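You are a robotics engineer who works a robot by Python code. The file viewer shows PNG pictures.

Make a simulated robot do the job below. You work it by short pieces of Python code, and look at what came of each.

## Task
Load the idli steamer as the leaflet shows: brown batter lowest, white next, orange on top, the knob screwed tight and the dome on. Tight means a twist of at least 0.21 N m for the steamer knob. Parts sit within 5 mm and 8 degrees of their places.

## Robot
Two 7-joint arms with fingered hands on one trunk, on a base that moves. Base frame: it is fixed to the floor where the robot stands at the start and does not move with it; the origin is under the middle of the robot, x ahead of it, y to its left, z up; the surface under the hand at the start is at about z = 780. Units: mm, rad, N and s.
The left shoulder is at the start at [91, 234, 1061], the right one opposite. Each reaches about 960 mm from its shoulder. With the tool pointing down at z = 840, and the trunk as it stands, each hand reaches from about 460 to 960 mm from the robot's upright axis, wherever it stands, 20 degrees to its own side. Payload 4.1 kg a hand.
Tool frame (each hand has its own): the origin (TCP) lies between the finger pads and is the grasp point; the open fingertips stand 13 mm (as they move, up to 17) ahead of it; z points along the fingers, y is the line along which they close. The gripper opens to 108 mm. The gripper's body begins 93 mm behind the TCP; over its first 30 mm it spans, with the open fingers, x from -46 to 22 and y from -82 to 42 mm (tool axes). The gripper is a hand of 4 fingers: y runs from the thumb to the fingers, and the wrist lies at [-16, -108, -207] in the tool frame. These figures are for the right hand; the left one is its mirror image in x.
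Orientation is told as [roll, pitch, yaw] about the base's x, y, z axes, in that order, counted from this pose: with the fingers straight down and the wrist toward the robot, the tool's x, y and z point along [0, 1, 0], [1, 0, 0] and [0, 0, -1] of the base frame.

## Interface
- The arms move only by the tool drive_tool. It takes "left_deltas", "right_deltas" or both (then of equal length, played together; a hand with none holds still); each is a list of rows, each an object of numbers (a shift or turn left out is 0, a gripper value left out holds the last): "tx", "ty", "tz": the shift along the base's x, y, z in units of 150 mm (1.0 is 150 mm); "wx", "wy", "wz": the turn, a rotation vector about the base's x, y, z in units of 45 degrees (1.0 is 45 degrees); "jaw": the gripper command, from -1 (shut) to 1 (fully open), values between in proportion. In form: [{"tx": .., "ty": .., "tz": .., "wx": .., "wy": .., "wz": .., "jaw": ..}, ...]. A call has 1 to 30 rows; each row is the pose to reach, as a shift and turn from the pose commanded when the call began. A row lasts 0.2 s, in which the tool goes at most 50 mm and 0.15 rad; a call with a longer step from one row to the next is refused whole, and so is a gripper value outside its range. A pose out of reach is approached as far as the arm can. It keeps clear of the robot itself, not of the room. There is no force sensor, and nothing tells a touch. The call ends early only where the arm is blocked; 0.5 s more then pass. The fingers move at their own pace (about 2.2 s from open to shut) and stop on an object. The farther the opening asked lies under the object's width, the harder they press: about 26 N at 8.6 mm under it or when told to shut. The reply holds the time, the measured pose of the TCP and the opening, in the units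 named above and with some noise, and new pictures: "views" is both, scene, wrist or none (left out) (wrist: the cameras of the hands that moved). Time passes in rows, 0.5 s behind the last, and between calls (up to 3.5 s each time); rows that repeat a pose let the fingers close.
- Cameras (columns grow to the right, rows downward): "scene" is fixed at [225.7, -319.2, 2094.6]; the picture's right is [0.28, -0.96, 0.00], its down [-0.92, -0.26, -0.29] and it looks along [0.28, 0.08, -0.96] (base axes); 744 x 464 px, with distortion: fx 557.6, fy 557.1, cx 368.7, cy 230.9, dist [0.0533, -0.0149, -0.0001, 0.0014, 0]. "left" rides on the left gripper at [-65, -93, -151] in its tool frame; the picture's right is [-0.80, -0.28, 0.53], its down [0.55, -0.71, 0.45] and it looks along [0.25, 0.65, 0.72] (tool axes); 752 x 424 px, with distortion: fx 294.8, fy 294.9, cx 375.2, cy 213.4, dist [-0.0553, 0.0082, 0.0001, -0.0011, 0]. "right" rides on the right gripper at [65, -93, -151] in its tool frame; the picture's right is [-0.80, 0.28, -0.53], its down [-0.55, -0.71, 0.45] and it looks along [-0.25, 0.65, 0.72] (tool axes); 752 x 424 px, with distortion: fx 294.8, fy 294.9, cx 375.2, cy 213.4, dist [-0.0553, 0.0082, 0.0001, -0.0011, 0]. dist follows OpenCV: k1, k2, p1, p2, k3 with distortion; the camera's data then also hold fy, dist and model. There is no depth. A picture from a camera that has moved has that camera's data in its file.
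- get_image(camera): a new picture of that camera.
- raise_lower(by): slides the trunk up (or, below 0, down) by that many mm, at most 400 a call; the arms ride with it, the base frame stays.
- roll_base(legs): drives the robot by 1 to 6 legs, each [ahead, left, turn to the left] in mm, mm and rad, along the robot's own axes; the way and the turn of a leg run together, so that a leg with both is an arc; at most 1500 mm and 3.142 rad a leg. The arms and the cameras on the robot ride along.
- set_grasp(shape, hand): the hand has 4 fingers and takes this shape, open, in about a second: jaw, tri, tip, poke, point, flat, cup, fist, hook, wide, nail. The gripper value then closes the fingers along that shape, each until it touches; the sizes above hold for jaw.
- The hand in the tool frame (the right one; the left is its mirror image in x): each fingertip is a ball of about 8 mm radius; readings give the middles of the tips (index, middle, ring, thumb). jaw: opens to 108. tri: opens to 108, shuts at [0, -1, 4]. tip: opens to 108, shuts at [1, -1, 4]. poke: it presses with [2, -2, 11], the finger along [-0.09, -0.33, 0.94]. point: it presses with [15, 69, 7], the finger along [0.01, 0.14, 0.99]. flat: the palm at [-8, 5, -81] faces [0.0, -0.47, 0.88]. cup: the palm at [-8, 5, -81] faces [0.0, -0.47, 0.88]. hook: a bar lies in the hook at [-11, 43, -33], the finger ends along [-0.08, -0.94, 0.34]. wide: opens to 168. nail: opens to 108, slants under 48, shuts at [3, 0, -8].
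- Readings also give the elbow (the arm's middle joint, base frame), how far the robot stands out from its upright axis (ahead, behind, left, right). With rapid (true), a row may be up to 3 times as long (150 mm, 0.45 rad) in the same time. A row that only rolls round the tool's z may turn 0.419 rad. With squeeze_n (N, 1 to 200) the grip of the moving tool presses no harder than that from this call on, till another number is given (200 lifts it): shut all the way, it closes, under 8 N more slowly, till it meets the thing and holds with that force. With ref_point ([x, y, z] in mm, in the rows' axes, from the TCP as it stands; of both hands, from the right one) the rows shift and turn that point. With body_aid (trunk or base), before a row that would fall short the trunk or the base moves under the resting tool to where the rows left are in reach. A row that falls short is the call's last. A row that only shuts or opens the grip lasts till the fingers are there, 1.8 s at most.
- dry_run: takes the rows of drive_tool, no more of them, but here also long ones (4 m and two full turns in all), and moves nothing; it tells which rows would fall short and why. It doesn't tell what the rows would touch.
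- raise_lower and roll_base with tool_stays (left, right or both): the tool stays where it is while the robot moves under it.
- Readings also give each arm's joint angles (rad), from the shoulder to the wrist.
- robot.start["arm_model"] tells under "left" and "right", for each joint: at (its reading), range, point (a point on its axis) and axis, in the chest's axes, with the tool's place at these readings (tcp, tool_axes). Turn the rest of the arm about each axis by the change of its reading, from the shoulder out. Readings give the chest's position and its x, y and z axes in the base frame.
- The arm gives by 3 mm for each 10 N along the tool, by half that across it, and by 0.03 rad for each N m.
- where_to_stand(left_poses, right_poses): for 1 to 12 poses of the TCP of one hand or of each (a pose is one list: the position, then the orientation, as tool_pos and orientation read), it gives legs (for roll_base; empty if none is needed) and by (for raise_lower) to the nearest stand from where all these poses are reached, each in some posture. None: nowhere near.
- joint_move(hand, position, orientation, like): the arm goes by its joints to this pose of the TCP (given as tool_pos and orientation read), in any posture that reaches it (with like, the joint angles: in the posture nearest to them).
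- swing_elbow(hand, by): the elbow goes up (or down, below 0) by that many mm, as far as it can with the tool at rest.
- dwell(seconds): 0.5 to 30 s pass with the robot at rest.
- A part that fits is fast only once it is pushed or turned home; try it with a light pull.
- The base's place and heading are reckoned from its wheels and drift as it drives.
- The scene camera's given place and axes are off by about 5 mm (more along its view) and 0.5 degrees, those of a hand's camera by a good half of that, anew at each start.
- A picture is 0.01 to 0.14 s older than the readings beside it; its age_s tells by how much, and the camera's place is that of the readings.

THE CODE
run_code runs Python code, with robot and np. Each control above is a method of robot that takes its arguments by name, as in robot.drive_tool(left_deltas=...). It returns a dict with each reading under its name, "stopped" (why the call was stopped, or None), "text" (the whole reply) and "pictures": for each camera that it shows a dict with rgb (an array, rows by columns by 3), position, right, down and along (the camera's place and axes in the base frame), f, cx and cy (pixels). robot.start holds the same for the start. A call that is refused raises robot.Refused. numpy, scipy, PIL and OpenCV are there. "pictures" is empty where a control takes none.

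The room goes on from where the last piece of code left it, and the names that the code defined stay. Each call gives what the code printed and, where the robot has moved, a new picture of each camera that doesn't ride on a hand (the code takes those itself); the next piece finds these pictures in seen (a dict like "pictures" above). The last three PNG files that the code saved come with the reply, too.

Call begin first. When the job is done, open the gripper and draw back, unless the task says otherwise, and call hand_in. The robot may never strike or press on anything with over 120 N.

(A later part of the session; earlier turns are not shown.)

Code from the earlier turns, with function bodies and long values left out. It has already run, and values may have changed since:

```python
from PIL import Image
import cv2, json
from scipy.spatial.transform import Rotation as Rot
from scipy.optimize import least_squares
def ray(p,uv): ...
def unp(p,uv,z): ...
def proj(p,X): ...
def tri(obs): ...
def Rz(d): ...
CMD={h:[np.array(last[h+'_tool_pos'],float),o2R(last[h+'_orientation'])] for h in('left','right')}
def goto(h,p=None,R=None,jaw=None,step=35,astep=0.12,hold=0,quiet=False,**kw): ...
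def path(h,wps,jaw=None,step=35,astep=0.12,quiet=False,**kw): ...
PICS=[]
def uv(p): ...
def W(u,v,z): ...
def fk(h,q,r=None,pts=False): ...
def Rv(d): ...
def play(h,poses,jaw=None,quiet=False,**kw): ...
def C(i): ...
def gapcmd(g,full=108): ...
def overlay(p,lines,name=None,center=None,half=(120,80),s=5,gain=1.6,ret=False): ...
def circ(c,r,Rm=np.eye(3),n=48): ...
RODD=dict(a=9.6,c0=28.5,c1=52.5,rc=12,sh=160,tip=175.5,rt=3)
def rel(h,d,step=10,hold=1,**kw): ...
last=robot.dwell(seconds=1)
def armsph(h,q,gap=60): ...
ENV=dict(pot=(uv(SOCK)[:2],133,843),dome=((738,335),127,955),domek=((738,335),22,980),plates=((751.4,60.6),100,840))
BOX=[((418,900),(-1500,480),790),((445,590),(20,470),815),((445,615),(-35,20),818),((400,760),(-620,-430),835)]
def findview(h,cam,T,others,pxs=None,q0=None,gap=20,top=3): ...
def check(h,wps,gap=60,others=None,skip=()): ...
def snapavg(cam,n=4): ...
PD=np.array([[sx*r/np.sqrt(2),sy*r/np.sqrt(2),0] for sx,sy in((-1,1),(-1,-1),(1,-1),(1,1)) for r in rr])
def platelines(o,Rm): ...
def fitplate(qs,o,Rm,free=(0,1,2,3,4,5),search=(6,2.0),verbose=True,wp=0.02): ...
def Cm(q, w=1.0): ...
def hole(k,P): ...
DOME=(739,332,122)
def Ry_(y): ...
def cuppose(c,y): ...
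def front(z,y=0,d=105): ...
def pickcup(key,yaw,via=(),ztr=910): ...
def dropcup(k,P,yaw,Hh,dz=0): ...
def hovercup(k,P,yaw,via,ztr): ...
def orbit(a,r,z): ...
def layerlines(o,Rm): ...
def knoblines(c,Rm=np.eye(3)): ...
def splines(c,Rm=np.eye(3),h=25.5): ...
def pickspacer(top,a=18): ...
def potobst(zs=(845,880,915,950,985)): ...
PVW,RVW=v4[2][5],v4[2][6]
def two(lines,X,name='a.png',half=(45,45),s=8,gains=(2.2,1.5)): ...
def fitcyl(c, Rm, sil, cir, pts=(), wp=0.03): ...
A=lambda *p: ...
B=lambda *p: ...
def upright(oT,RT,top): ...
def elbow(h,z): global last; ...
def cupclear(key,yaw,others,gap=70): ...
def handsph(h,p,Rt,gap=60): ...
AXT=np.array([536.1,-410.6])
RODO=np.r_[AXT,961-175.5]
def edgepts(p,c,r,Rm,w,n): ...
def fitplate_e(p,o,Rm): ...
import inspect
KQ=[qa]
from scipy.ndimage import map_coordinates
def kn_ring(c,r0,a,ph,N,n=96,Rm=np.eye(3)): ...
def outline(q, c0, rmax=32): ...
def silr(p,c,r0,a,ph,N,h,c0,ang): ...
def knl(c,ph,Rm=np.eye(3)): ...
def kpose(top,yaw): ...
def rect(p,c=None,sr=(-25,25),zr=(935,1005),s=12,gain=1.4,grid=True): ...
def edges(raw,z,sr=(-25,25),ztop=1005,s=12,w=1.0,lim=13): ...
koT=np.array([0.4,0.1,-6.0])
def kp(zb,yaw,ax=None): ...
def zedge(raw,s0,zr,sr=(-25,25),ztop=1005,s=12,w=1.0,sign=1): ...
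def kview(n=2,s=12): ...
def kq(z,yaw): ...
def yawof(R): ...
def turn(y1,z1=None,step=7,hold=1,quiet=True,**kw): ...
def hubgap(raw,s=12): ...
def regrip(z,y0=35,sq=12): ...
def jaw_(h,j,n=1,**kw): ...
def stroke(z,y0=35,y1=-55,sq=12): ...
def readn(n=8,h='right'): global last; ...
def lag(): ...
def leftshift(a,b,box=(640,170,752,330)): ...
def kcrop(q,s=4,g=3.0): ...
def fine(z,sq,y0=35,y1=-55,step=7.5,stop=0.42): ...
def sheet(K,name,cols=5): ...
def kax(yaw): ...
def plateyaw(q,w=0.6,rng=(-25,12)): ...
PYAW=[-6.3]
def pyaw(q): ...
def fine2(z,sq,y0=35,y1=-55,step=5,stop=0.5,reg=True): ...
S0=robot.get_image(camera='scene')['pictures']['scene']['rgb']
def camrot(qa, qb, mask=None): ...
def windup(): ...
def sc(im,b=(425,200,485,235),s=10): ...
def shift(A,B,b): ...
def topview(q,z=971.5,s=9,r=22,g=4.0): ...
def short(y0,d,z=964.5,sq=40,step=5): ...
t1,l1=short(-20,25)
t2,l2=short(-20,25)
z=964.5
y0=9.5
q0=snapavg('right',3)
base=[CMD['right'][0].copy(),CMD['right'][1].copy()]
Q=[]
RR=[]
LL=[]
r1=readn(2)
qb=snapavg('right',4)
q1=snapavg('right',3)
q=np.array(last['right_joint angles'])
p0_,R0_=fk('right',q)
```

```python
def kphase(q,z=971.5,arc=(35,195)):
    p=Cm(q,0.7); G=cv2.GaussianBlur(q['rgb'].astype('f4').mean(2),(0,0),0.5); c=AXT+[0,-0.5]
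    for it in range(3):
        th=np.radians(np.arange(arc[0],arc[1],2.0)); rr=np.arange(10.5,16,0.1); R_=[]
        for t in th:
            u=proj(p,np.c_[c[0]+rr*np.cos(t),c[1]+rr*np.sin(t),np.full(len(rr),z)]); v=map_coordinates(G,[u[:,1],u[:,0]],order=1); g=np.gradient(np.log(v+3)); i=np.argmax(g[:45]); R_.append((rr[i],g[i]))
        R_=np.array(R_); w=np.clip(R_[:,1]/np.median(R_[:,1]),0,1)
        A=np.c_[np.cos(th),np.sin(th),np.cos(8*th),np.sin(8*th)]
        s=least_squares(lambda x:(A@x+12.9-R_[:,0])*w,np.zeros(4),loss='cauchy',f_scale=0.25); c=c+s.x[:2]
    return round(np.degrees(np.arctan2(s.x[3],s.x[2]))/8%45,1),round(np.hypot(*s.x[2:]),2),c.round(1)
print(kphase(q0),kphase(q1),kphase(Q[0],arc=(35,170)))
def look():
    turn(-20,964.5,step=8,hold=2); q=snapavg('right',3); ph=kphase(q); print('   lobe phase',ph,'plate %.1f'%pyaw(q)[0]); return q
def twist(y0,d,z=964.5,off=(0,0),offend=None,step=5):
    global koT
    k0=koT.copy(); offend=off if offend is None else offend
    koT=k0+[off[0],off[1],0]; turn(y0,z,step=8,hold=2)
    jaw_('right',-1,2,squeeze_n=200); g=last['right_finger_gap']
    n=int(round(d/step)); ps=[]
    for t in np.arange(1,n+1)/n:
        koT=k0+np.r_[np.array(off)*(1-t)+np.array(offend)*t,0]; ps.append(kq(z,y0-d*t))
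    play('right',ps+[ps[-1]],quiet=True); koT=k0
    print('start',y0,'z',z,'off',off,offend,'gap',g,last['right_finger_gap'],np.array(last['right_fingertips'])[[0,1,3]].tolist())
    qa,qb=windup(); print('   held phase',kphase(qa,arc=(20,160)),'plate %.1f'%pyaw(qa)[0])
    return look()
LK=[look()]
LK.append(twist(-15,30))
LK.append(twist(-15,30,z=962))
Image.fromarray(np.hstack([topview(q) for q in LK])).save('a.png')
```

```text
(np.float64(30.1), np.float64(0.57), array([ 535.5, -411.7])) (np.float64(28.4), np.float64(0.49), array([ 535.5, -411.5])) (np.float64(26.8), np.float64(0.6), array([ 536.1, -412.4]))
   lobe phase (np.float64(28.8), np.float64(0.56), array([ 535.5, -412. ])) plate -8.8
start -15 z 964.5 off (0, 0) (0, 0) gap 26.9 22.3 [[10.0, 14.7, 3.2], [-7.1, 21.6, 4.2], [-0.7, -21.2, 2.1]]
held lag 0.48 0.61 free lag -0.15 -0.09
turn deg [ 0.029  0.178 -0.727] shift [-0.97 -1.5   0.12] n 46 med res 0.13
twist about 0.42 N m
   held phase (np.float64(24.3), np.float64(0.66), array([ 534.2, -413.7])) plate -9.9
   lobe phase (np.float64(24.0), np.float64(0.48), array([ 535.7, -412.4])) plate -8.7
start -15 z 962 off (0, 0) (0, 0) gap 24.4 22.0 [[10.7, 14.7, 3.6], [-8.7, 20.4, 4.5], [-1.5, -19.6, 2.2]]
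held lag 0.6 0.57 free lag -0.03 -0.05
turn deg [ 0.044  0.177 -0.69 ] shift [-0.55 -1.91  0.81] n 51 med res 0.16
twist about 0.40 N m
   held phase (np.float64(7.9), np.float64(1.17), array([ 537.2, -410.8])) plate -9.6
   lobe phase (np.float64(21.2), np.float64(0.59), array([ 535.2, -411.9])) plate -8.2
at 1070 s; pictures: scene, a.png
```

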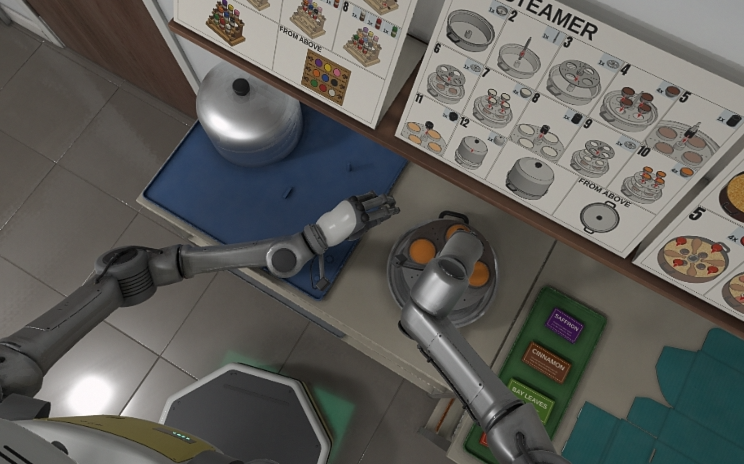

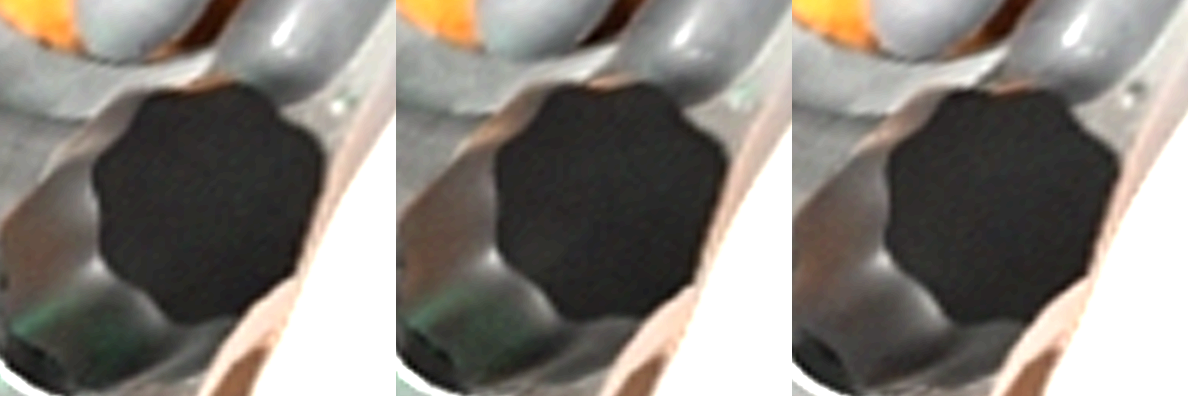

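```python
def kax(yaw): return np.array([536.0,-412.0])
LK=[LK[-1]]
LK.append(twist(-15,30,z=963.5,off=(1.5,0),offend=(0,0)))
LK.append(twist(-15,30,z=963.5,off=(2.5,0),offend=(-1.0,0)))
Image.fromarray(np.hstack([topview(q) for q in LK])).save('a.png')
S1=robot.get_image(camera='scene')['pictures']['scene']['rgb']
def shift(A,B,b):
    a=A[b[1]:b[3],b[0]:b[2]].mean(2).astype('f4'); c=B[b[1]:b[3],b[0]:b[2]].mean(2).astype('f4'); M=np.eye(2,3,dtype='f4')
    cv2.findTransformECC(a,c,M,cv2.MOTION_TRANSLATION,(3,50,1e-4),None,1); return M[:,2]
print('handle',shift(S0,S1,(434,206,472,219)),'spice',shift(S0,S1,(540,300,590,345)))
```

```text
start -15 z 963.5 off (1.5, 0) (0, 0) gap 23.1 21.2 [[10.8, 18.4, 4.3], [-10.8, 13.9, 3.0], [-1.0, -20.1, 1.6]]
held lag 0.42 0.44 free lag 0.02 -0.02
turn deg [ 0.16  -0.075 -0.373] shift [ 1.88  2.78 -0.06] n 71 med res 0.13
twist about 0.22 N m
   held phase (np.float64(11.6), np.float64(0.71), array([ 539.1, -407.8])) plate -8.7
   lobe phase (np.float64(18.3), np.float64(0.6), array([ 535.3, -411.2])) plate -6.6
start -15 z 963.5 off (2.5, 0) (-1.0, 0) gap 24.7 21.4 [[10.8, 19.0, 3.9], [-9.6, 19.0, 4.1], [-1.2, -19.9, 2.9]]
held lag 0.48 0.39 free lag -0.15 -0.22
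turn deg [ 0.231  0.035 -0.727] shift [1.24 0.82 1.77] n 53 med res 0.13
twist about 0.42 N m
   held phase (np.float64(3.1), np.float64(0.58), array([ 536.2, -411.4])) plate -10.8
   lobe phase (np.float64(5.4), np.float64(0.66), array([ 535.5, -411.8])) plate -8.6
handle [0.179 0.1  ] spice [-0.001 -0.   ]
at 1090 s; pictures: scene, a.png
```

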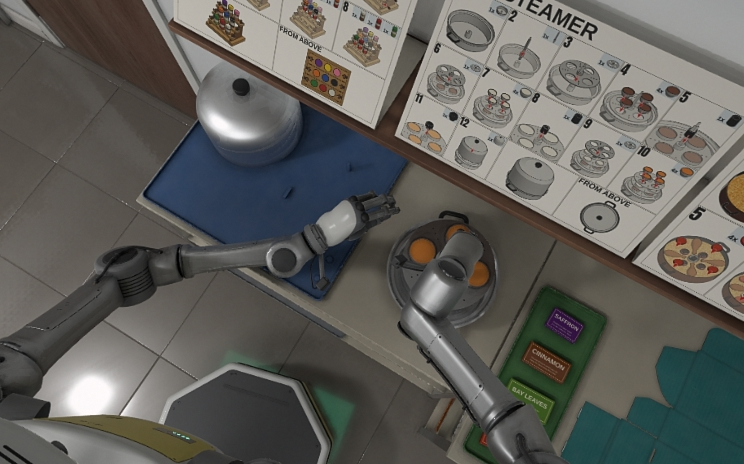

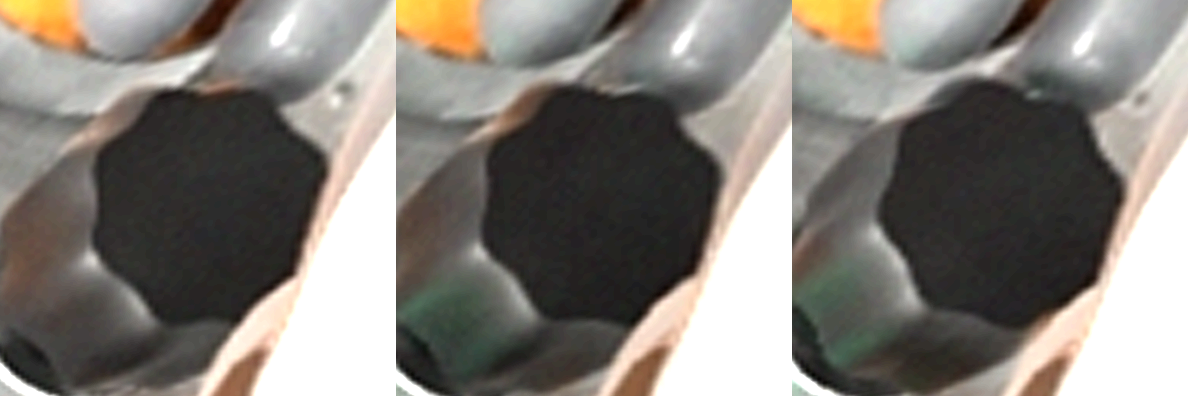

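```python
def kax(yaw): return np.array([536.2,-411.6])
turn(-20,964.0,step=8,hold=2)
jaw_('right',-1,3,squeeze_n=8); print('gap',last['right_finger_gap'])
PYAW.append(-8.6)
for y in np.arange(-18,-7.9,2.0):
    turn(y,964.0,step=2,hold=2); q=snapavg('right',2); py,o=pyaw(q); PYAW.append(py)
    print(y,'lag %.2f %.2f'%lag(),'plate %.1f'%py,o[:2].round(1),'phase',kphase(q,arc=(40,175))[0])
    if py>-2.6 or (len(PYAW)>3 and y>-15 and PYAW[-1]-PYAW[-2]<0.7): break
jaw_('right',gapcmd(43),2)
q=look()
Image.fromarray(np.clip(q['rgb']*1.6,0,255).astype('u1')).save('a.png')
a=snapavg('left',2); Image.fromarray(a['rgb']).save('b.png')
```

```text
gap 26.4
-18.0 lag -0.28 -0.32 plate -8.0 [ 535.  -410.4] phase 7.2
-16.0 lag -0.33 -0.29 plate -7.5 [ 534.3 -410. ] phase 8.1
-14.0 lag -0.09 -0.04 plate -7.0 [ 534.5 -410.5] phase 7.9
   lobe phase (np.float64(7.7), np.float64(0.67), array([ 535.4, -411.8])) plate -7.4
at 1098 s; pictures: scene, a.png, b.png
```

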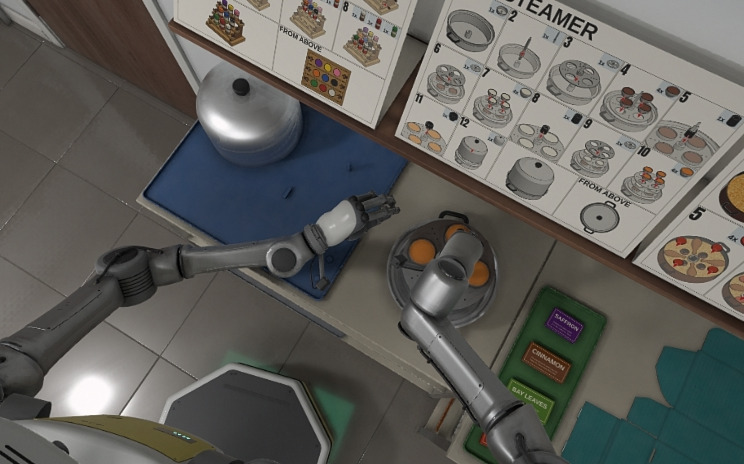

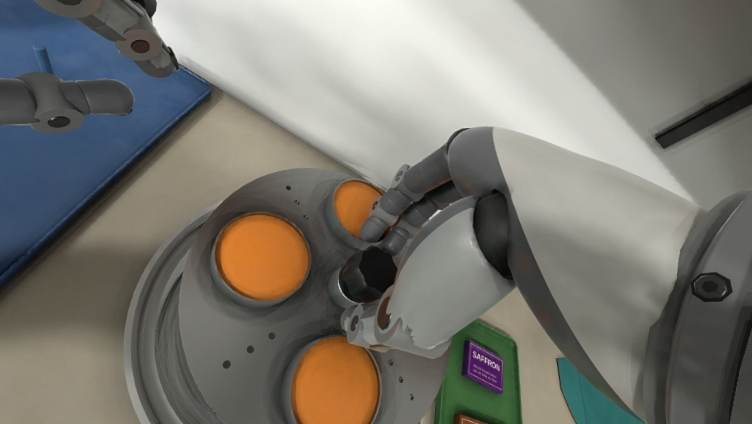

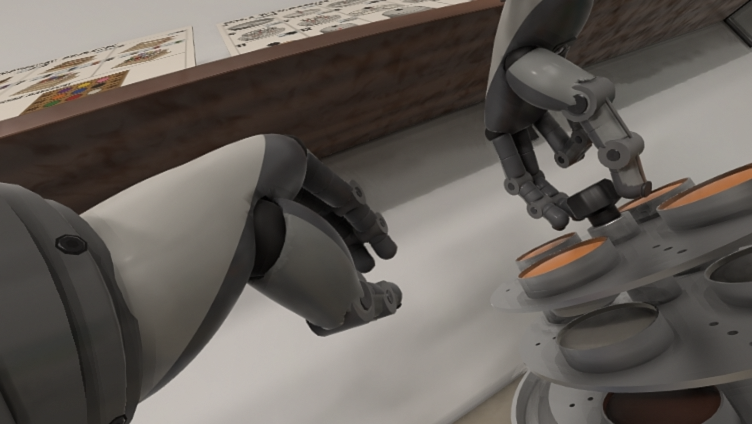

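```python
print(RODO, len(PICS))
# earlier pictures that show the rod alone in the pot
idx=[i for i,p in enumerate(PICS) if p.get('cam') in ('left','right')]
print(len(idx))
th=[]
sel=idx[:140]
for i in sel:
    im=cv2.resize(PICS[i]['rgb'],(150,85),interpolation=cv2.INTER_AREA); im=np.clip(im*1.5,0,255).astype('u1'); cv2.putText(im,str(i),(2,12),0,0.45,(255,0,0),1); th.append(im)
th+=[th[0]*0]*(-len(th)%10)
Image.fromarray(np.vstack([np.hstack(th[i:i+10]) for i in range(0,len(th),10)])).save('a.png')
```

```text
[ 536.1 -410.6  785.5] 806
804
at 1098 s; pictures: a.png
```

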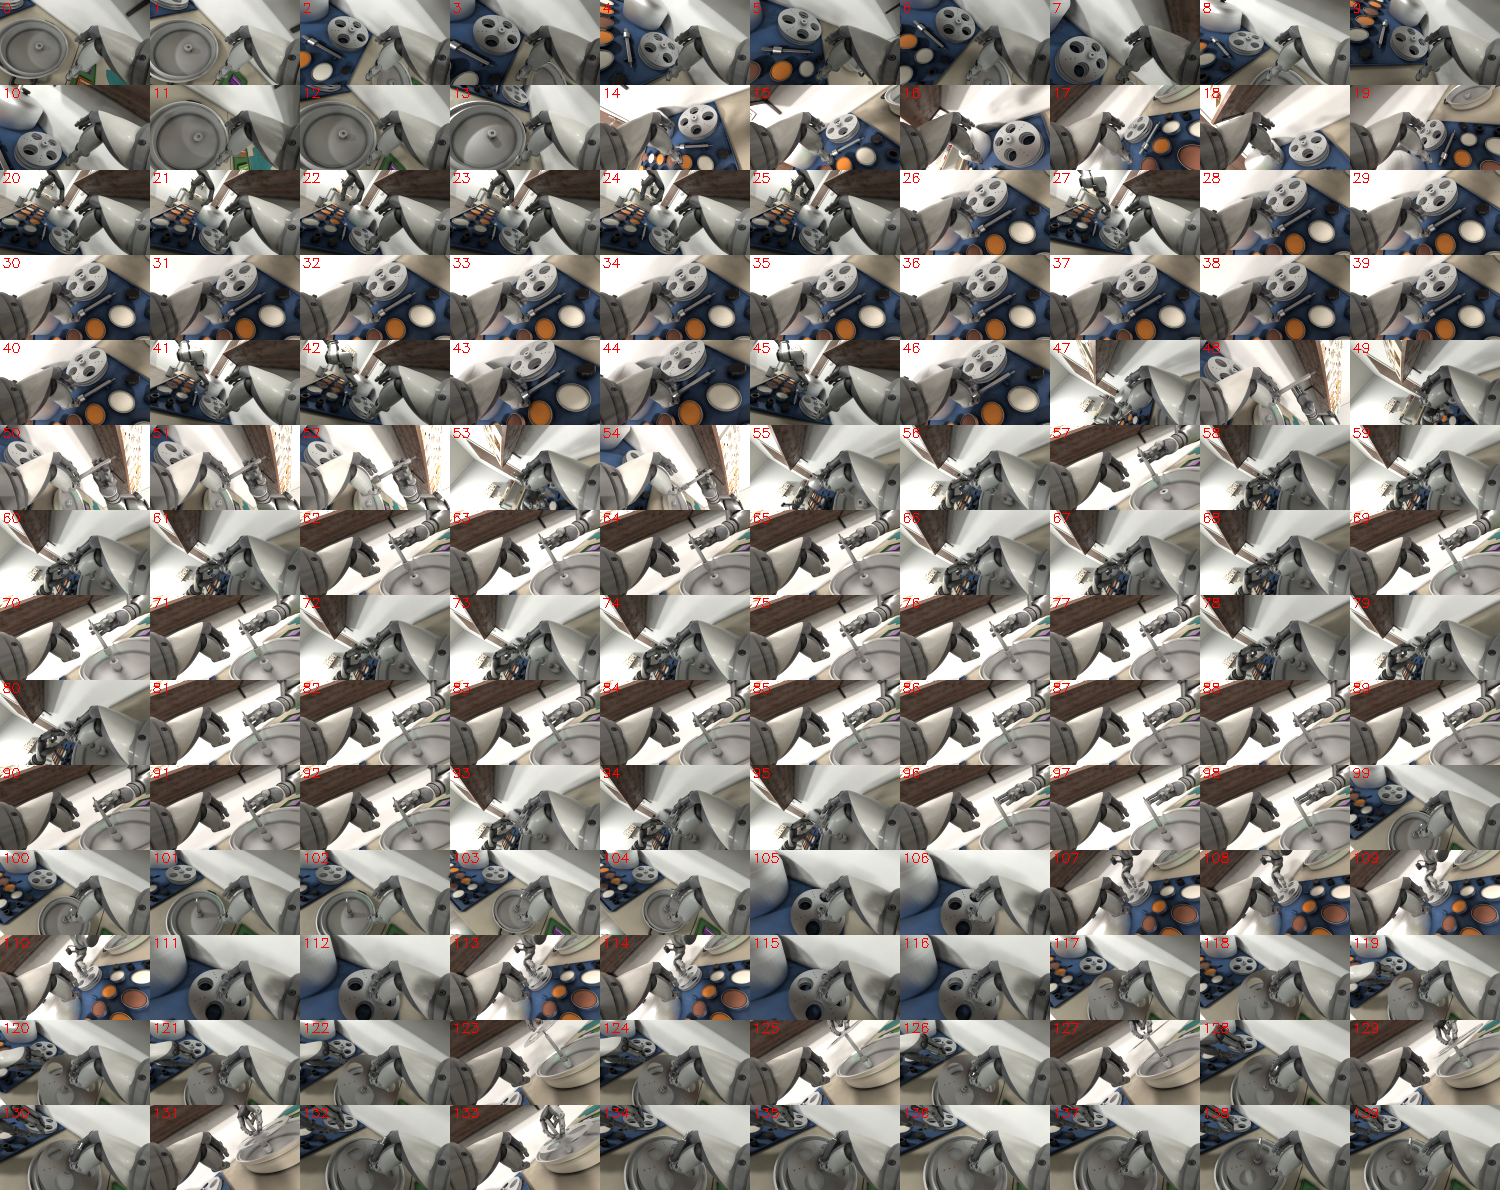

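```python
print(RODD)
def big(i,b,s=3,g=1.3): return np.clip(cv2.resize(PICS[i]['rgb'][b[1]:b[3],b[0]:b[2]],None,fx=s,fy=s,interpolation=cv2.INTER_CUBIC)*g,0,255).astype('u1')
Image.fromarray(np.hstack([big(76,(440,120,700,400),2.5,1.0),big(98,(440,120,700,400),2.5,1.0)])).save('a.png')
Image.fromarray(np.hstack([big(13,(130,200,290,340),4,1.8),big(102,(190,200,350,340),4,1.8)])).save('b.png')
```

```text
{'a': 9.4, 'c0': 29.5, 'c1': 53, 'rc': 12, 'sh': 160, 'tip': 175.5, 'rt': 3}
at 1098 s; pictures: a.png, b.png
```

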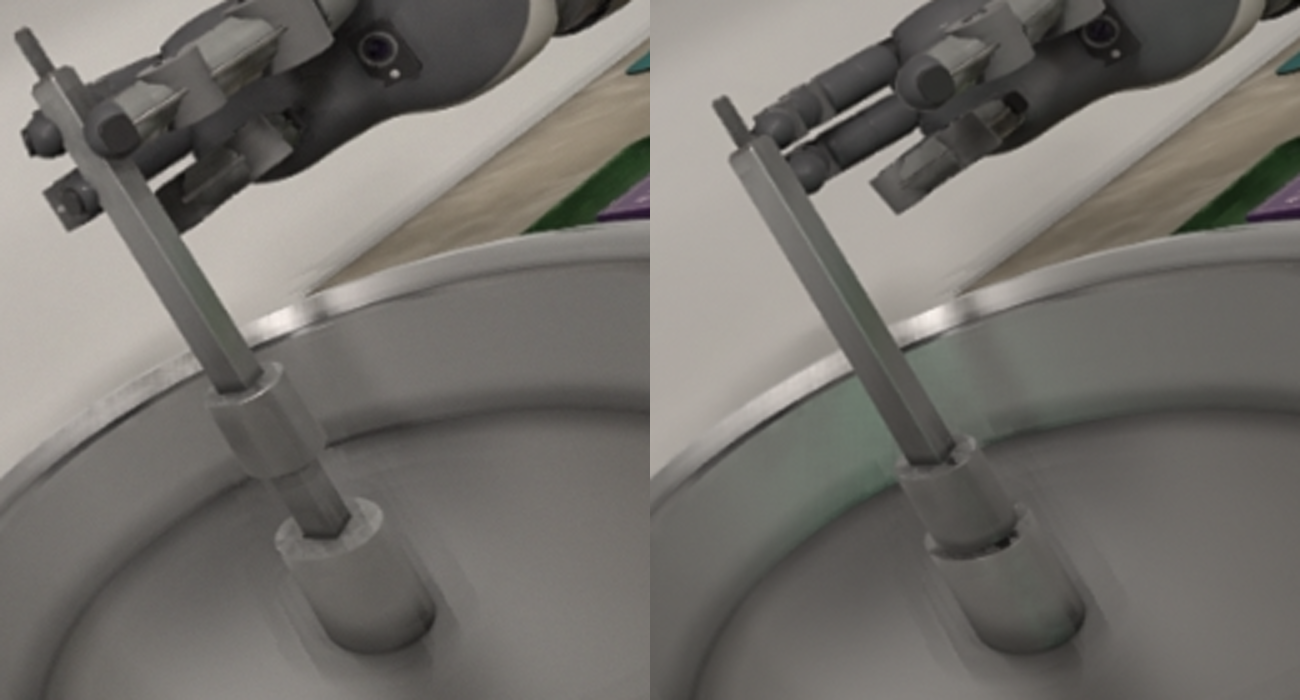

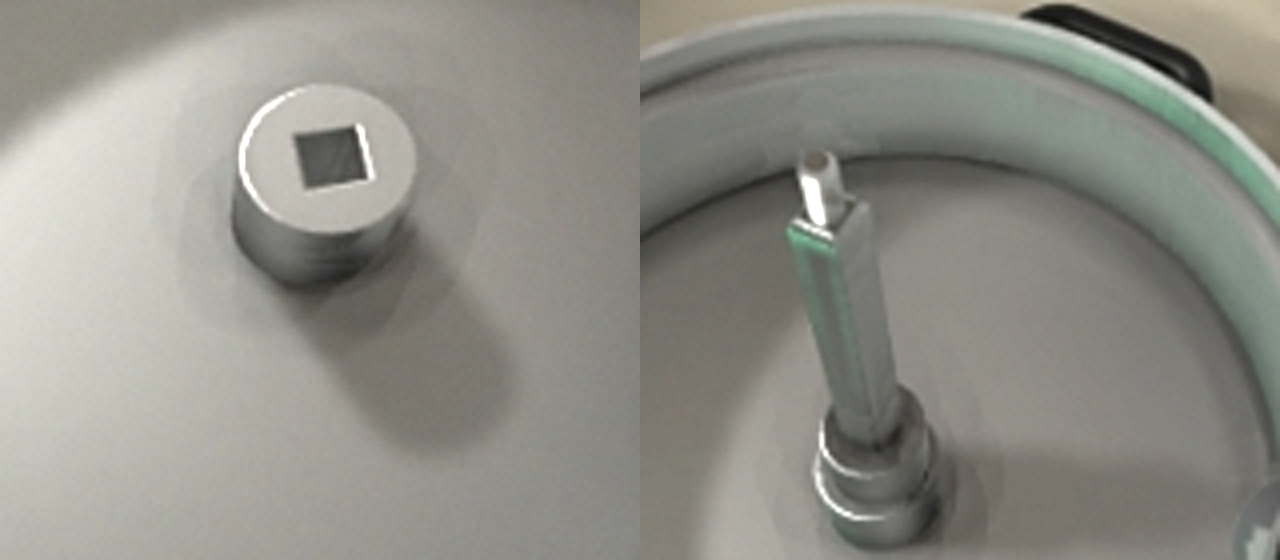

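```python
turn(-30,964.0,step=8,hold=2)
jaw_('right',-1,3,squeeze_n=9); print('gap',last['right_finger_gap'])
PYAW.append(-7.4); hist=[]
for y in np.arange(-27,-2.9,3.0):
    turn(y,964.0,step=3,hold=2); q=snapavg('right',2); py,o=pyaw(q); PYAW.append(py); ph=kphase(q,arc=(40,175))[0]; hist.append(py)
    print(y,'lag %.2f %.2f'%lag(),'plate %.1f'%py,o[:2].round(1),'phase',ph,'rel %.1f'%(ph-py))
    if py>-2.4 or ph-py>19: break
jaw_('right',gapcmd(43),2)
q=look()
Image.fromarray(np.clip(q['rgb']*1.6,0,255).astype('u1')).save('a.png')
```

```text
gap 24.7
-27.0 lag -0.27 -0.17 plate -6.4 [ 535.4 -410.5] phase 8.2 rel 14.6
-24.0 lag -0.29 -0.16 plate -3.5 [ 535.6 -409.7] phase 10.7 rel 14.2
-21.0 lag -0.31 -0.30 plate -0.8 [ 535.  -410.3] phase 16.0 rel 16.8
   lobe phase (np.float64(14.2), np.float64(0.66), array([ 536., -411.])) plate -1.2
at 1107 s; pictures: scene, a.png
```

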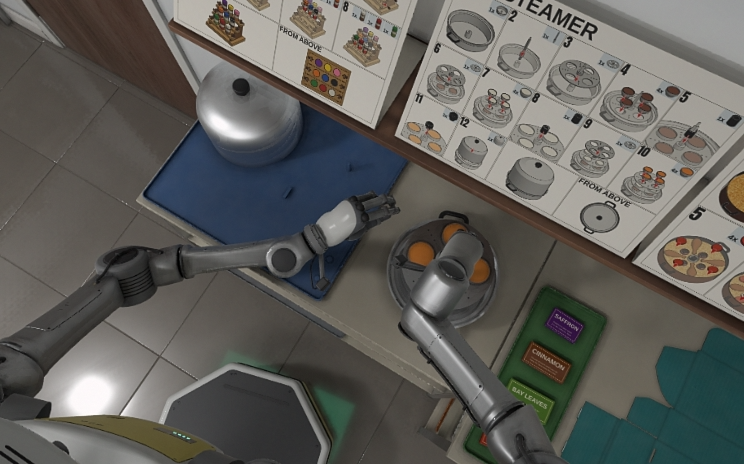

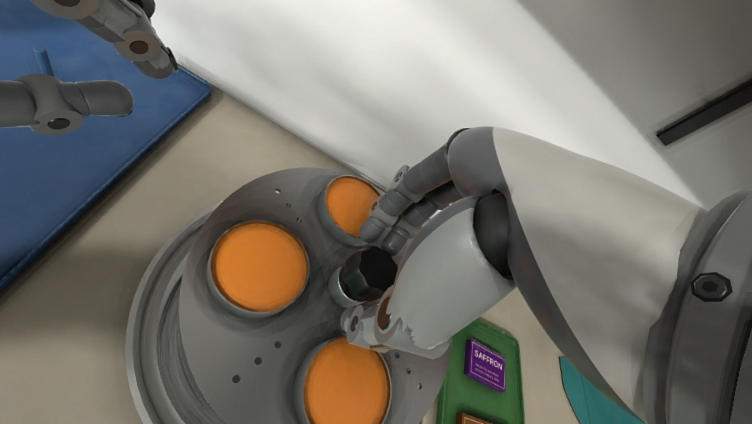

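```python
rel('right',[0,0,40],step=10,quiet=True)
qR=snapavg('right',3); o3,R3=fitplate([Cm(qR,0.6)],np.r_[536,-410.7,930.5],Rz(-1.2),search=(6,3,2),wp=0.1)
QL=[snapavg('left',3)]
for dz in (-38,-45):
    wps=[(CMD['left'][0]+[0,0,dz],CMD['left'][1])]
    g=check('left',wps,20)
    if min(g)>12: path('left',wps*3,step=15,quiet=True); QL.append(snapavg('left',3))
Image.fromarray(np.clip(np.hstack([cv2.resize(q['rgb'][80:,440:],None,fx=1.7,fy=1.7,interpolation=cv2.INTER_CUBIC) for q in QL])*1.5,0,255).astype('u1')).save('a.png')
overlay(Cm(qR,0.6),platelines(o3,R3),'b.png',half=(170,130),s=3,gain=2,center=(310,300))
```

```text
plate [ 534.894 -410.342  931.144] [-0.629  0.158 -1.306] n 11 rms 0.31
env gap 12 pot, other arm 119 | every row is in reach
env gap -4 box1, other arm 131 | every row is in reach
at 1109 s; pictures: scene, a.png, b.png
```

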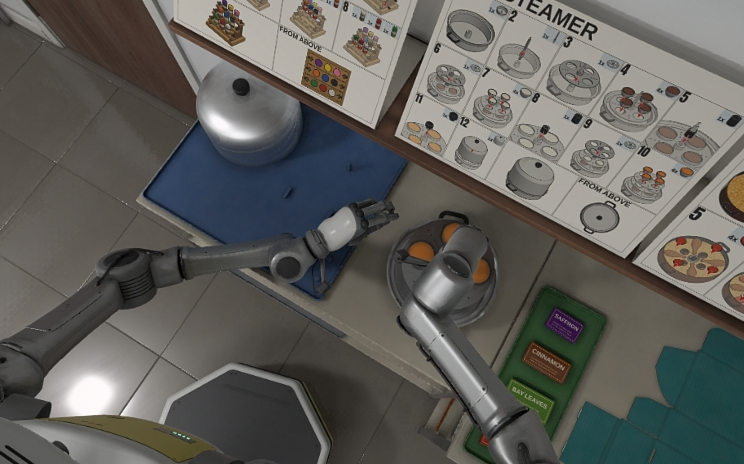

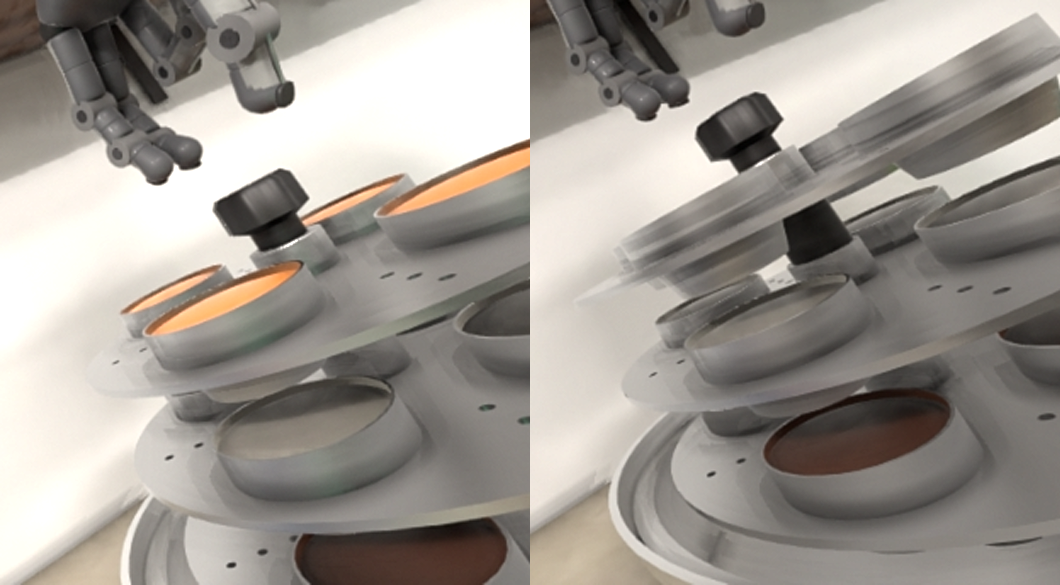

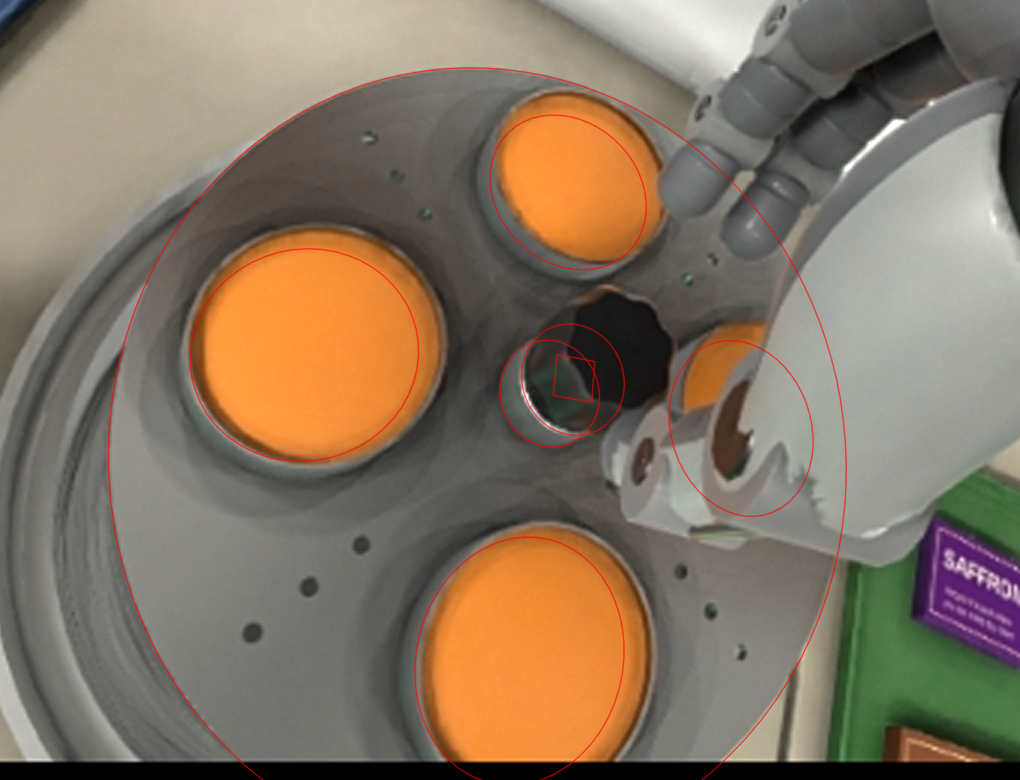

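```python
p=Cm(QL[1],1)
for name,z,pts in (('plate2',887.3-1.5,[(678.2,249.4),(695.9,250),(717.6,250.6),(512.4,300.6),(528.8,292.4)]),('plate1',844.3-1.5,[(546.5,358.8),(564.1,351.2),(743.5,324.7)])):
    X=unp(p,np.array(pts),z)[:,:2]-AXT; print(name,np.hypot(*X.T).round(1),(np.degrees(np.arctan2(X[:,1],X[:,0]))%90-45).round(1))
print(np.hypot(PD[:,0],PD[:,1]).round(1), np.degrees(np.arctan2(PD[:,1],PD[:,0])).round(1))
print(DOME, ENV, BOX)
S=seen['scene']['rgb']; Image.fromarray(cv2.resize(S[100:240,390:640],None,fx=5,fy=5,interpolation=cv2.INTER_CUBIC)).save('a.png')
```

```text
plate2 [64.8 77.2 89.8 83.4 70.5] [-1.7 -1.3 -1.   5.5  5.2]
plate1 [83.3 70.8 61.5] [7.9 8.8 3.7]
[58.  71.  83.9 58.  71.  83.9 58.  71.  83.9 58.  71.  83.9] [ 135.  135.  135. -135. -135. -135.  -45.  -45.  -45.   45.   45.   45.]
(739, 332, 122) {'pot': (array([ 620.588, -265.977]), 133, 946), 'dome': ((738, 335), 127, 955), 'domek': ((738, 335), 22, 980), 'rod': (array([ 620.588, -265.977]), 8, 963)} [((418, 900), (-1500, 480), 790), ((445, 590), (20, 470), 815), ((445, 615), (-35, 20), 818), ((400, 760), (-620, -430), 835)]
at 1109 s; pictures: a.png
```

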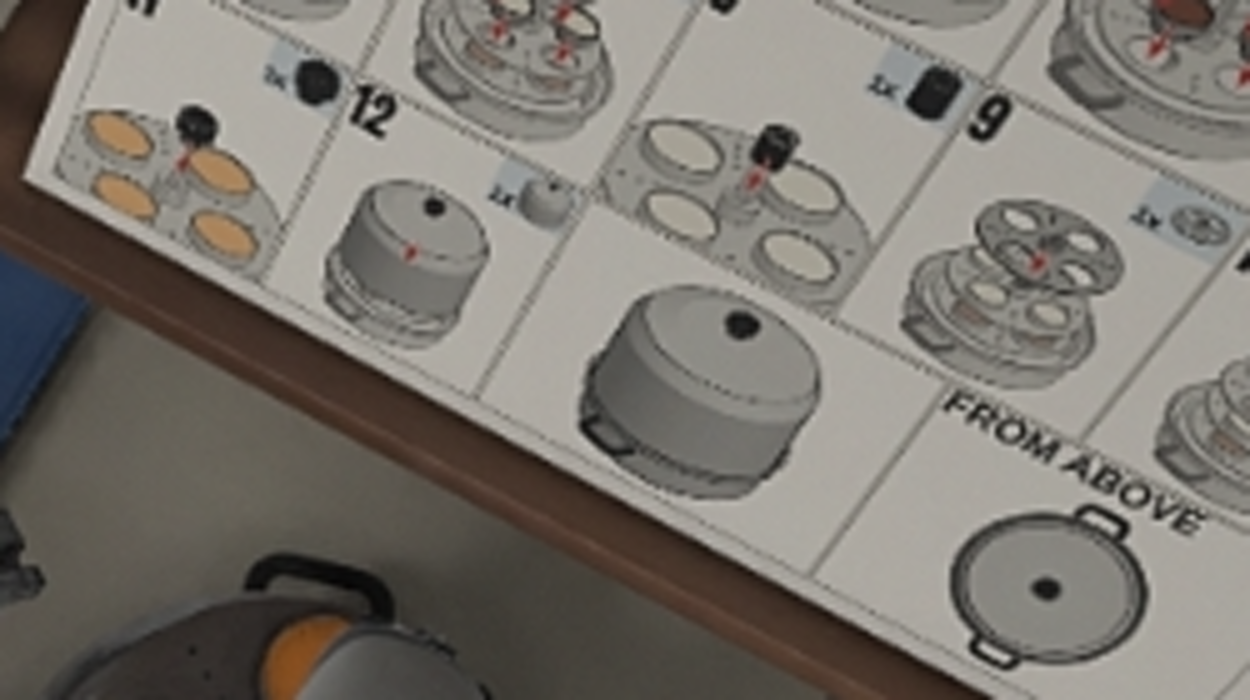

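```python
def zz(x,y,k): return (440+(x-530*k+0.5)/1.7-0.5,80+(y+0.5)/1.7-0.5)
obs=[ # view, plate, dot index, px
(0,2,0,zz(387,276,0)),(0,2,1,zz(416,276,0)),(0,2,2,zz(447,277,0)),(0,2,11,zz(115,362,0)),(0,2,10,zz(144,350,0)),
(0,1,11,zz(169,457,0)),(0,1,10,zz(198,445,0)),(0,1,0,zz(487,407,0)),(0,1,1,zz(525,420,0)),
(0,0,11,zz(233,565,0)),(0,0,10,zz(262,552,0)),
(1,1,0,zz(935,288,1)),(1,1,1,zz(965,289,1)),(1,1,2,zz(1002,290,1)),(1,1,11,zz(653,375,1)),(1,1,10,zz(681,361,1)),
(1,0,11,zz(711,474,1)),(1,0,10,zz(741,461,1)),(1,0,0,zz(1046,416,1))]
PC=[Cm(q,1) for q in QL]; ZS=[844.3,887.3,930.3]
def f(x):
    Rt_=Rot.from_rotvec([np.radians(x[6]),np.radians(x[7]),0]).as_matrix(); out=[]
    for v,k,i,u in obs:
        X=np.r_[AXT,800]+x[3:6]+Rt_@(Rz(x[k])@PD[i]+[0,0,ZS[k]-800]); out+=list(proj(PC[v],X)-u)
    return np.r_[out,x[3:6]*0.15,x[6:]*0.3]
s=least_squares(f,np.zeros(8),loss='cauchy',f_scale=1.0); print('yaws',s.x[:3].round(1),'offset',s.x[3:6].round(1),'lean',s.x[6:].round(1)); print(s.fun[:-5].round(1))
```

```text
yaws [ 5.4  0.4 -1.5] offset [-0.2 -0.2 -3. ] lean [ 0.1 -0.2]
[ 0.8 -0.1 -0.4  0.3  0.1  0.3  0.8  0.7 -0.1  0.3  0.4  0.   0.5 -0.2  0.5 -0.3  1.8 -0.6 -1.2 -0.2  0.  -0.3 -0.3 -0.1 -0.2  0.  -0.9  0.2 -0.2 -0.1 -0.3
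  0.6 -0.5  0.3 -0.7  0.   0.6 -0.4]
at 1109 s; pictures: none, as the robot has not moved
```

```python
ENV['rod']=(ENV['rod'][0],18,973)
wps=[(PVW,RVW),(W(560,30,1000),RVW)]
print(check('left',wps,20)); path('left',wps,quiet=True)
OR=armsph('right',last['right_joint angles'],45)
DK=W(739,332,960)
out=findview('left',W(530,260,965),DK-[0,0,40],OR,pxs=[(500,200),(560,200),(560,300),(520,110),(600,150)])
out2=findview('left',W(520,430,965),DK-[0,0,40],OR,pxs=[(500,200),(560,200),(560,300),(520,110),(600,150)])
```

```text
env gap 21 pot, other arm 118 | every row is in reach
(np.float64(20.517446344412303), np.float64(118.00279703617477))
gap 50 margin 0.73 turn 82 (600, 150) [ 648.396  393.622 1026.666] [ 67.265 -40.547 -32.885] [ 0.789  0.603 -1.006  1.587 -0.765 -1.273  0.869]
gap 51 margin 0.63 turn 103 (520, 110) [ 668.22   367.219 1036.234] [ 85.647 -11.794 -39.236] [ 0.998  0.606 -1.252  1.552 -0.519 -1.379  0.399]
gap 67 margin 0.78 turn 92 (600, 150) [ 664.928  360.641 1050.679] [ 84.081 -26.741 -46.346] [ 0.896  0.627 -1.14   1.576 -0.747 -1.232  0.633]
gap 46 margin 0.90 turn 51 (600, 150) [ 698.285  452.969 1022.981] [ 63.8   -43.515 -72.932] [ 0.56   0.495 -0.232  1.272 -0.957  0.238  0.868]
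gap 49 margin 0.99 turn 61 (560, 300) [ 678.42   349.886 1029.497] [  74.64   -28.652 -107.644] [ 0.651  0.592 -0.428  1.226 -0.735  0.669  0.558]
gap 52 margin 0.96 turn 64 (560, 200) [ 693.177  396.335 1032.465] [ 76.168 -27.959 -92.108] [ 0.598  0.559 -0.346  1.294 -0.906  0.402  0.621]
at 1111 s; pictures: scene
```

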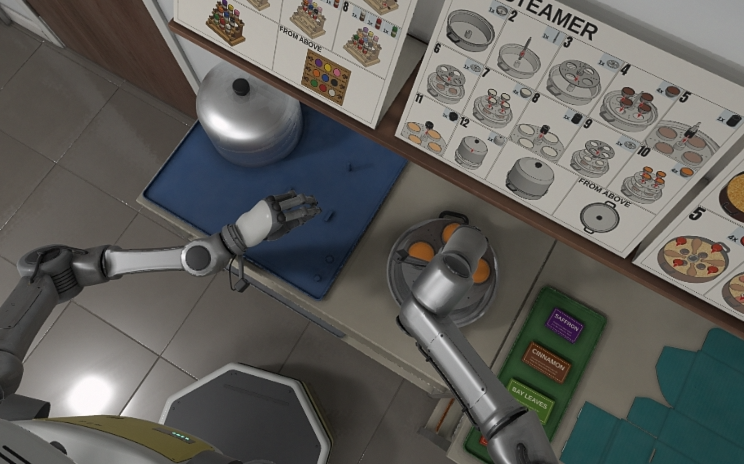

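```python
DV=[]
o1=out[0]; o2=out2[0]
wps=[(W(540,250,1050),Rot.from_matrix(RVW).as_matrix()),(W(560,380,1050),o1[6]),(o1[5],o1[6])]
g=check('left',wps,20)
if min(g)>20:
    path('left',wps+[wps[-1]]*3); DV.append(snapavg('left',3))
    wps=[(o2[5],o2[6])]; g=check('left',wps,20)
    if min(g)>20: path('left',wps*4); DV.append(snapavg('left',3))
Image.fromarray(np.vstack([q['rgb'] for q in DV])).save('a.png')
```

```text
env gap 50 dome, other arm 238 | every row is in reach
left t=1117 pos [ 723.8  220.8 1025.9] err [-1.73  -0.473 -0.766] rot err deg [-0.125  0.127 -0.208] gap 15.4 stopped None
env gap 46 dome, other arm 439 | every row is in reach
left t=1120 pos [ 788.4  266.2 1022.4] err [-0.132 -0.259 -0.581] rot err deg [ 0.075  0.045 -0.083] gap 15.4 stopped None
at 1120 s; pictures: scene, a.png
```

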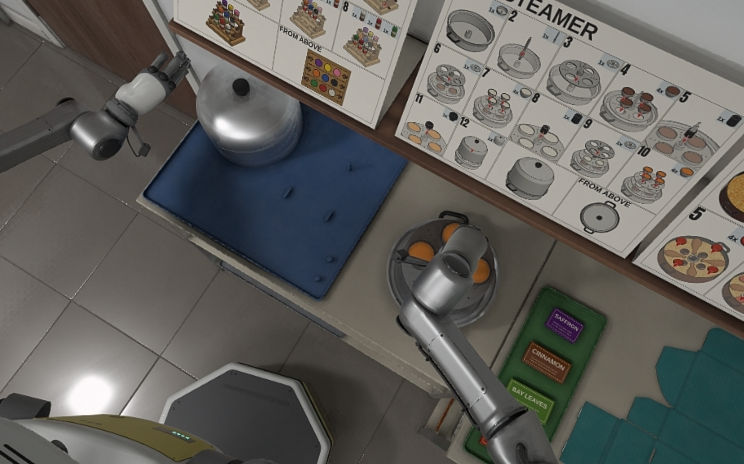

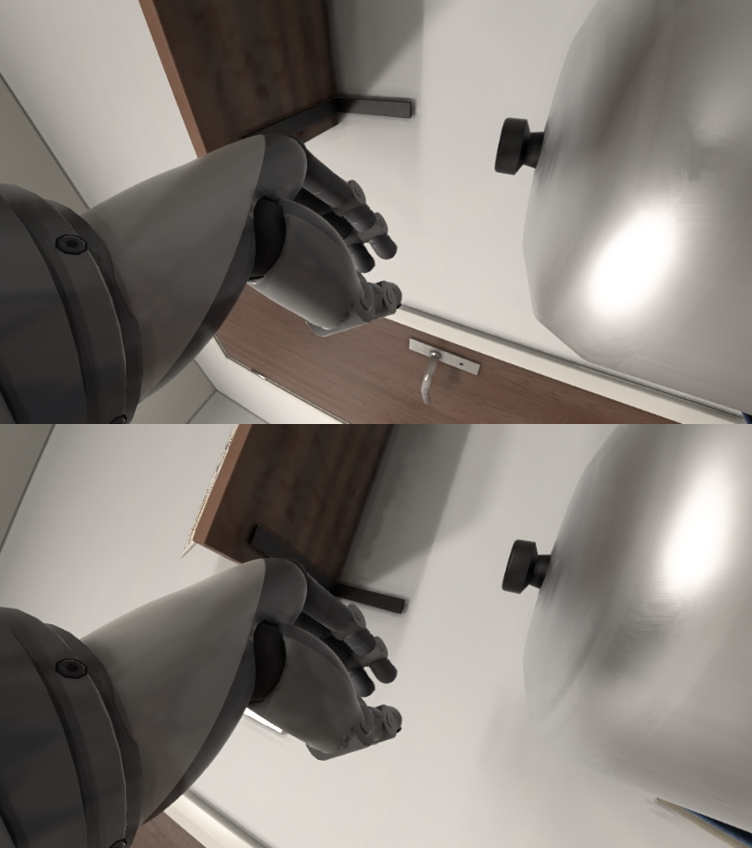

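```python
DC=[Cm(q,0.6) for q in DV]
X,e=tri([(DC[0],(512,146)),(DC[1],(519,566-424))]); print(X,uv(X),e)
for name,a,b in (('bracket wall bottom',(412,107),(404,605-424)),('bracket corner',(337,103),None)):
    if b: Y,e=tri([(DC[0],a),(DC[1],b)]); print(name,uv(Y),e)
d=ray(DC[1],(252,533-424))[0]; o=DC[1]['position']; print('bracket tip',uv(o+d*(1192-o[2])/d[2]))
ims=[rect(p,X[:2],sr=(-30,30),zr=(925,985),s=11,gain=2.0)[0] for p in DC]
Image.fromarray(np.hstack(ims)).save('a.png')
ims=[rect(p,X[:2],sr=(-150,150),zr=(770,990),s=2.4,gain=1.2)[0] for p in DC]
Image.fromarray(np.hstack(ims)).save('b.png'); print([p['position'] for p in DC])
```

```text
[798.011 141.665 963.213] [738.294 334.384 963.213] [[0.2, 0.0], [-0.2, -0.0]]
bracket wall bottom [ 884.368  351.512 1087.397] [[-0.0, -0.0], [0.0, 0.0]]
bracket tip [ 711.742  357.363 1192.   ]
[array([575.674, 121.529, 961.919]), array([608.957, 289.42 , 961.881])]
at 1120 s; pictures: a.png, b.png
```

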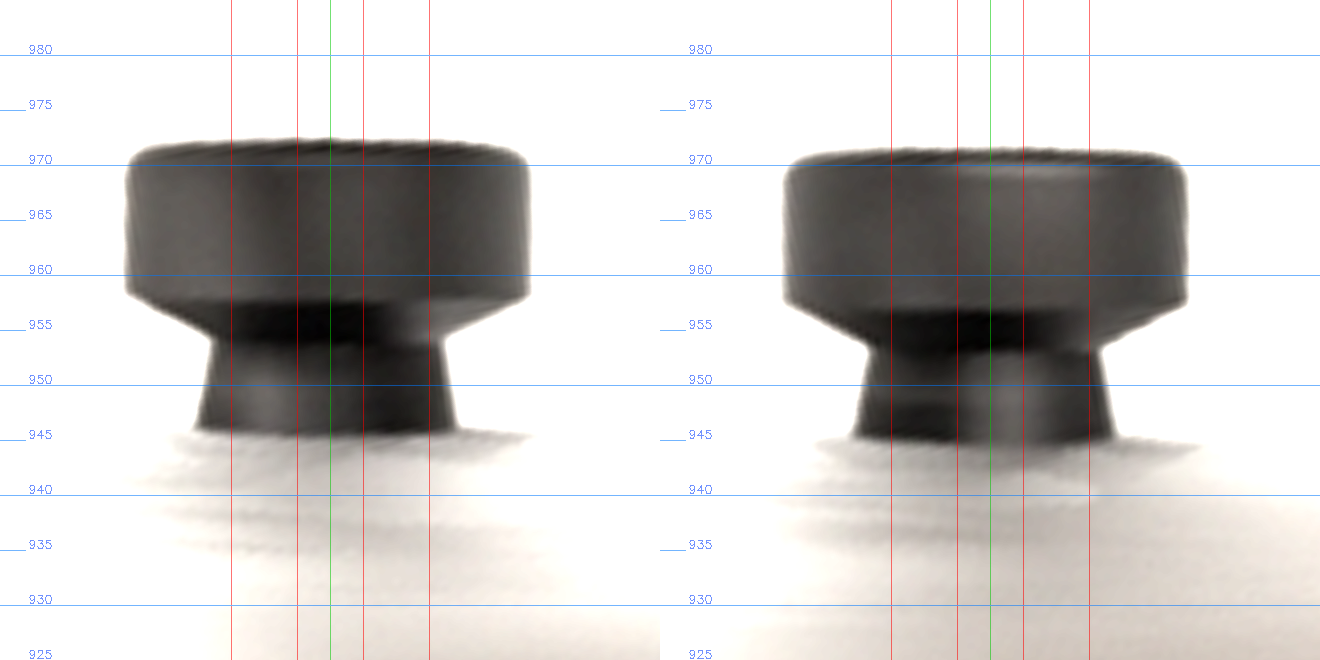

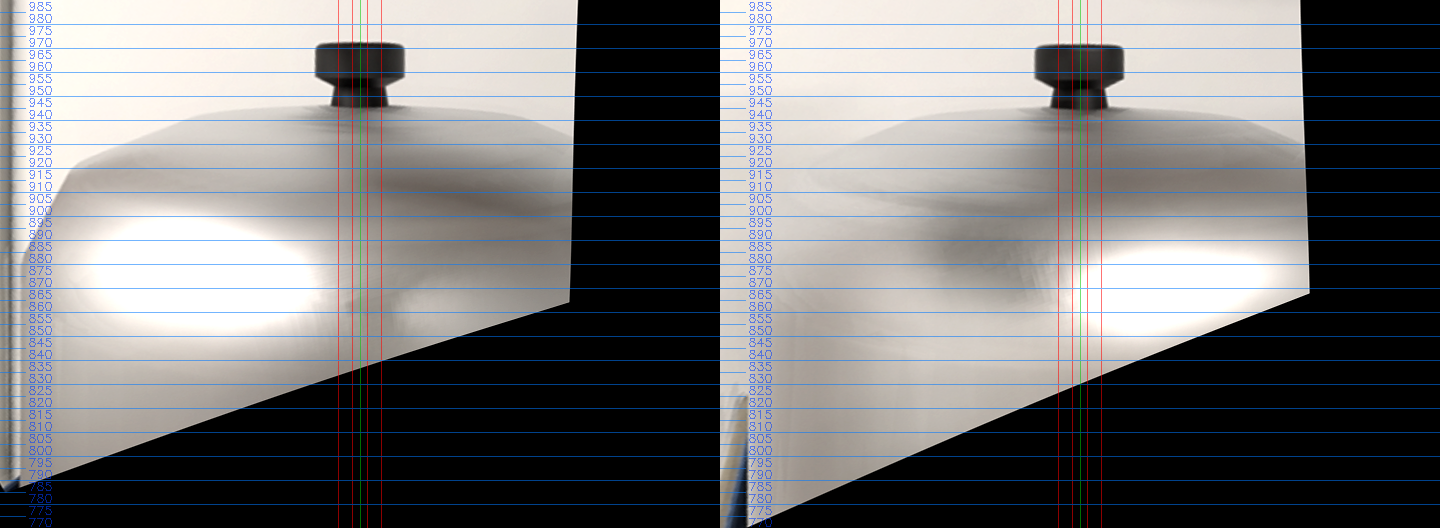

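```python
DKC=np.array([798.0,141.9])
ps=dict(seen['scene']); ps['cam']='scene'; pc=C(ps)
for n,u,z in (('cradle1 a',(284,196),795),('cradle1 b',(292,187),795),('cradle2',(328,216),795),('tray corner NL',(143,194),790),('tray corner NR',(322,298),790),('tray corner FR',(408,158),790),('tray left',(195,122),790),('dome knob',(241,87),973)):
    print(n,uv(unp(pc,np.array([u],float),z)[0]).round(0))
# the same from the right hand's picture over the knob's place
p=Cm(KQ[0],0.7)
for n,u in (('cradle1 a',(176,113)),('cradle1 b',(213,104)),('cradle2',(298,214))): print(n,uv(unp(p,np.array([u],float),797)[0]).round(0))
L=[circ(W(600,342,783),120),circ(np.r_[DKC,783],120)]
overlay(pc,L,'a.png',half=(130,110),s=4,gain=1.8,center=(255,180))
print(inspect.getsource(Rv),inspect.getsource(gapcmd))
```

```text
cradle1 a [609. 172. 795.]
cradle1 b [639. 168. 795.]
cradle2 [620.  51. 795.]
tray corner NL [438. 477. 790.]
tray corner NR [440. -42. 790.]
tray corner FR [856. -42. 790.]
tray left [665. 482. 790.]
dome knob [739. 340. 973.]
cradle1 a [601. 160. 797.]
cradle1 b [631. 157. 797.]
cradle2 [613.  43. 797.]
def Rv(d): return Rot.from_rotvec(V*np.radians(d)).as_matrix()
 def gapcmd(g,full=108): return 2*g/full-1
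at 1120 s; pictures: a.png
```

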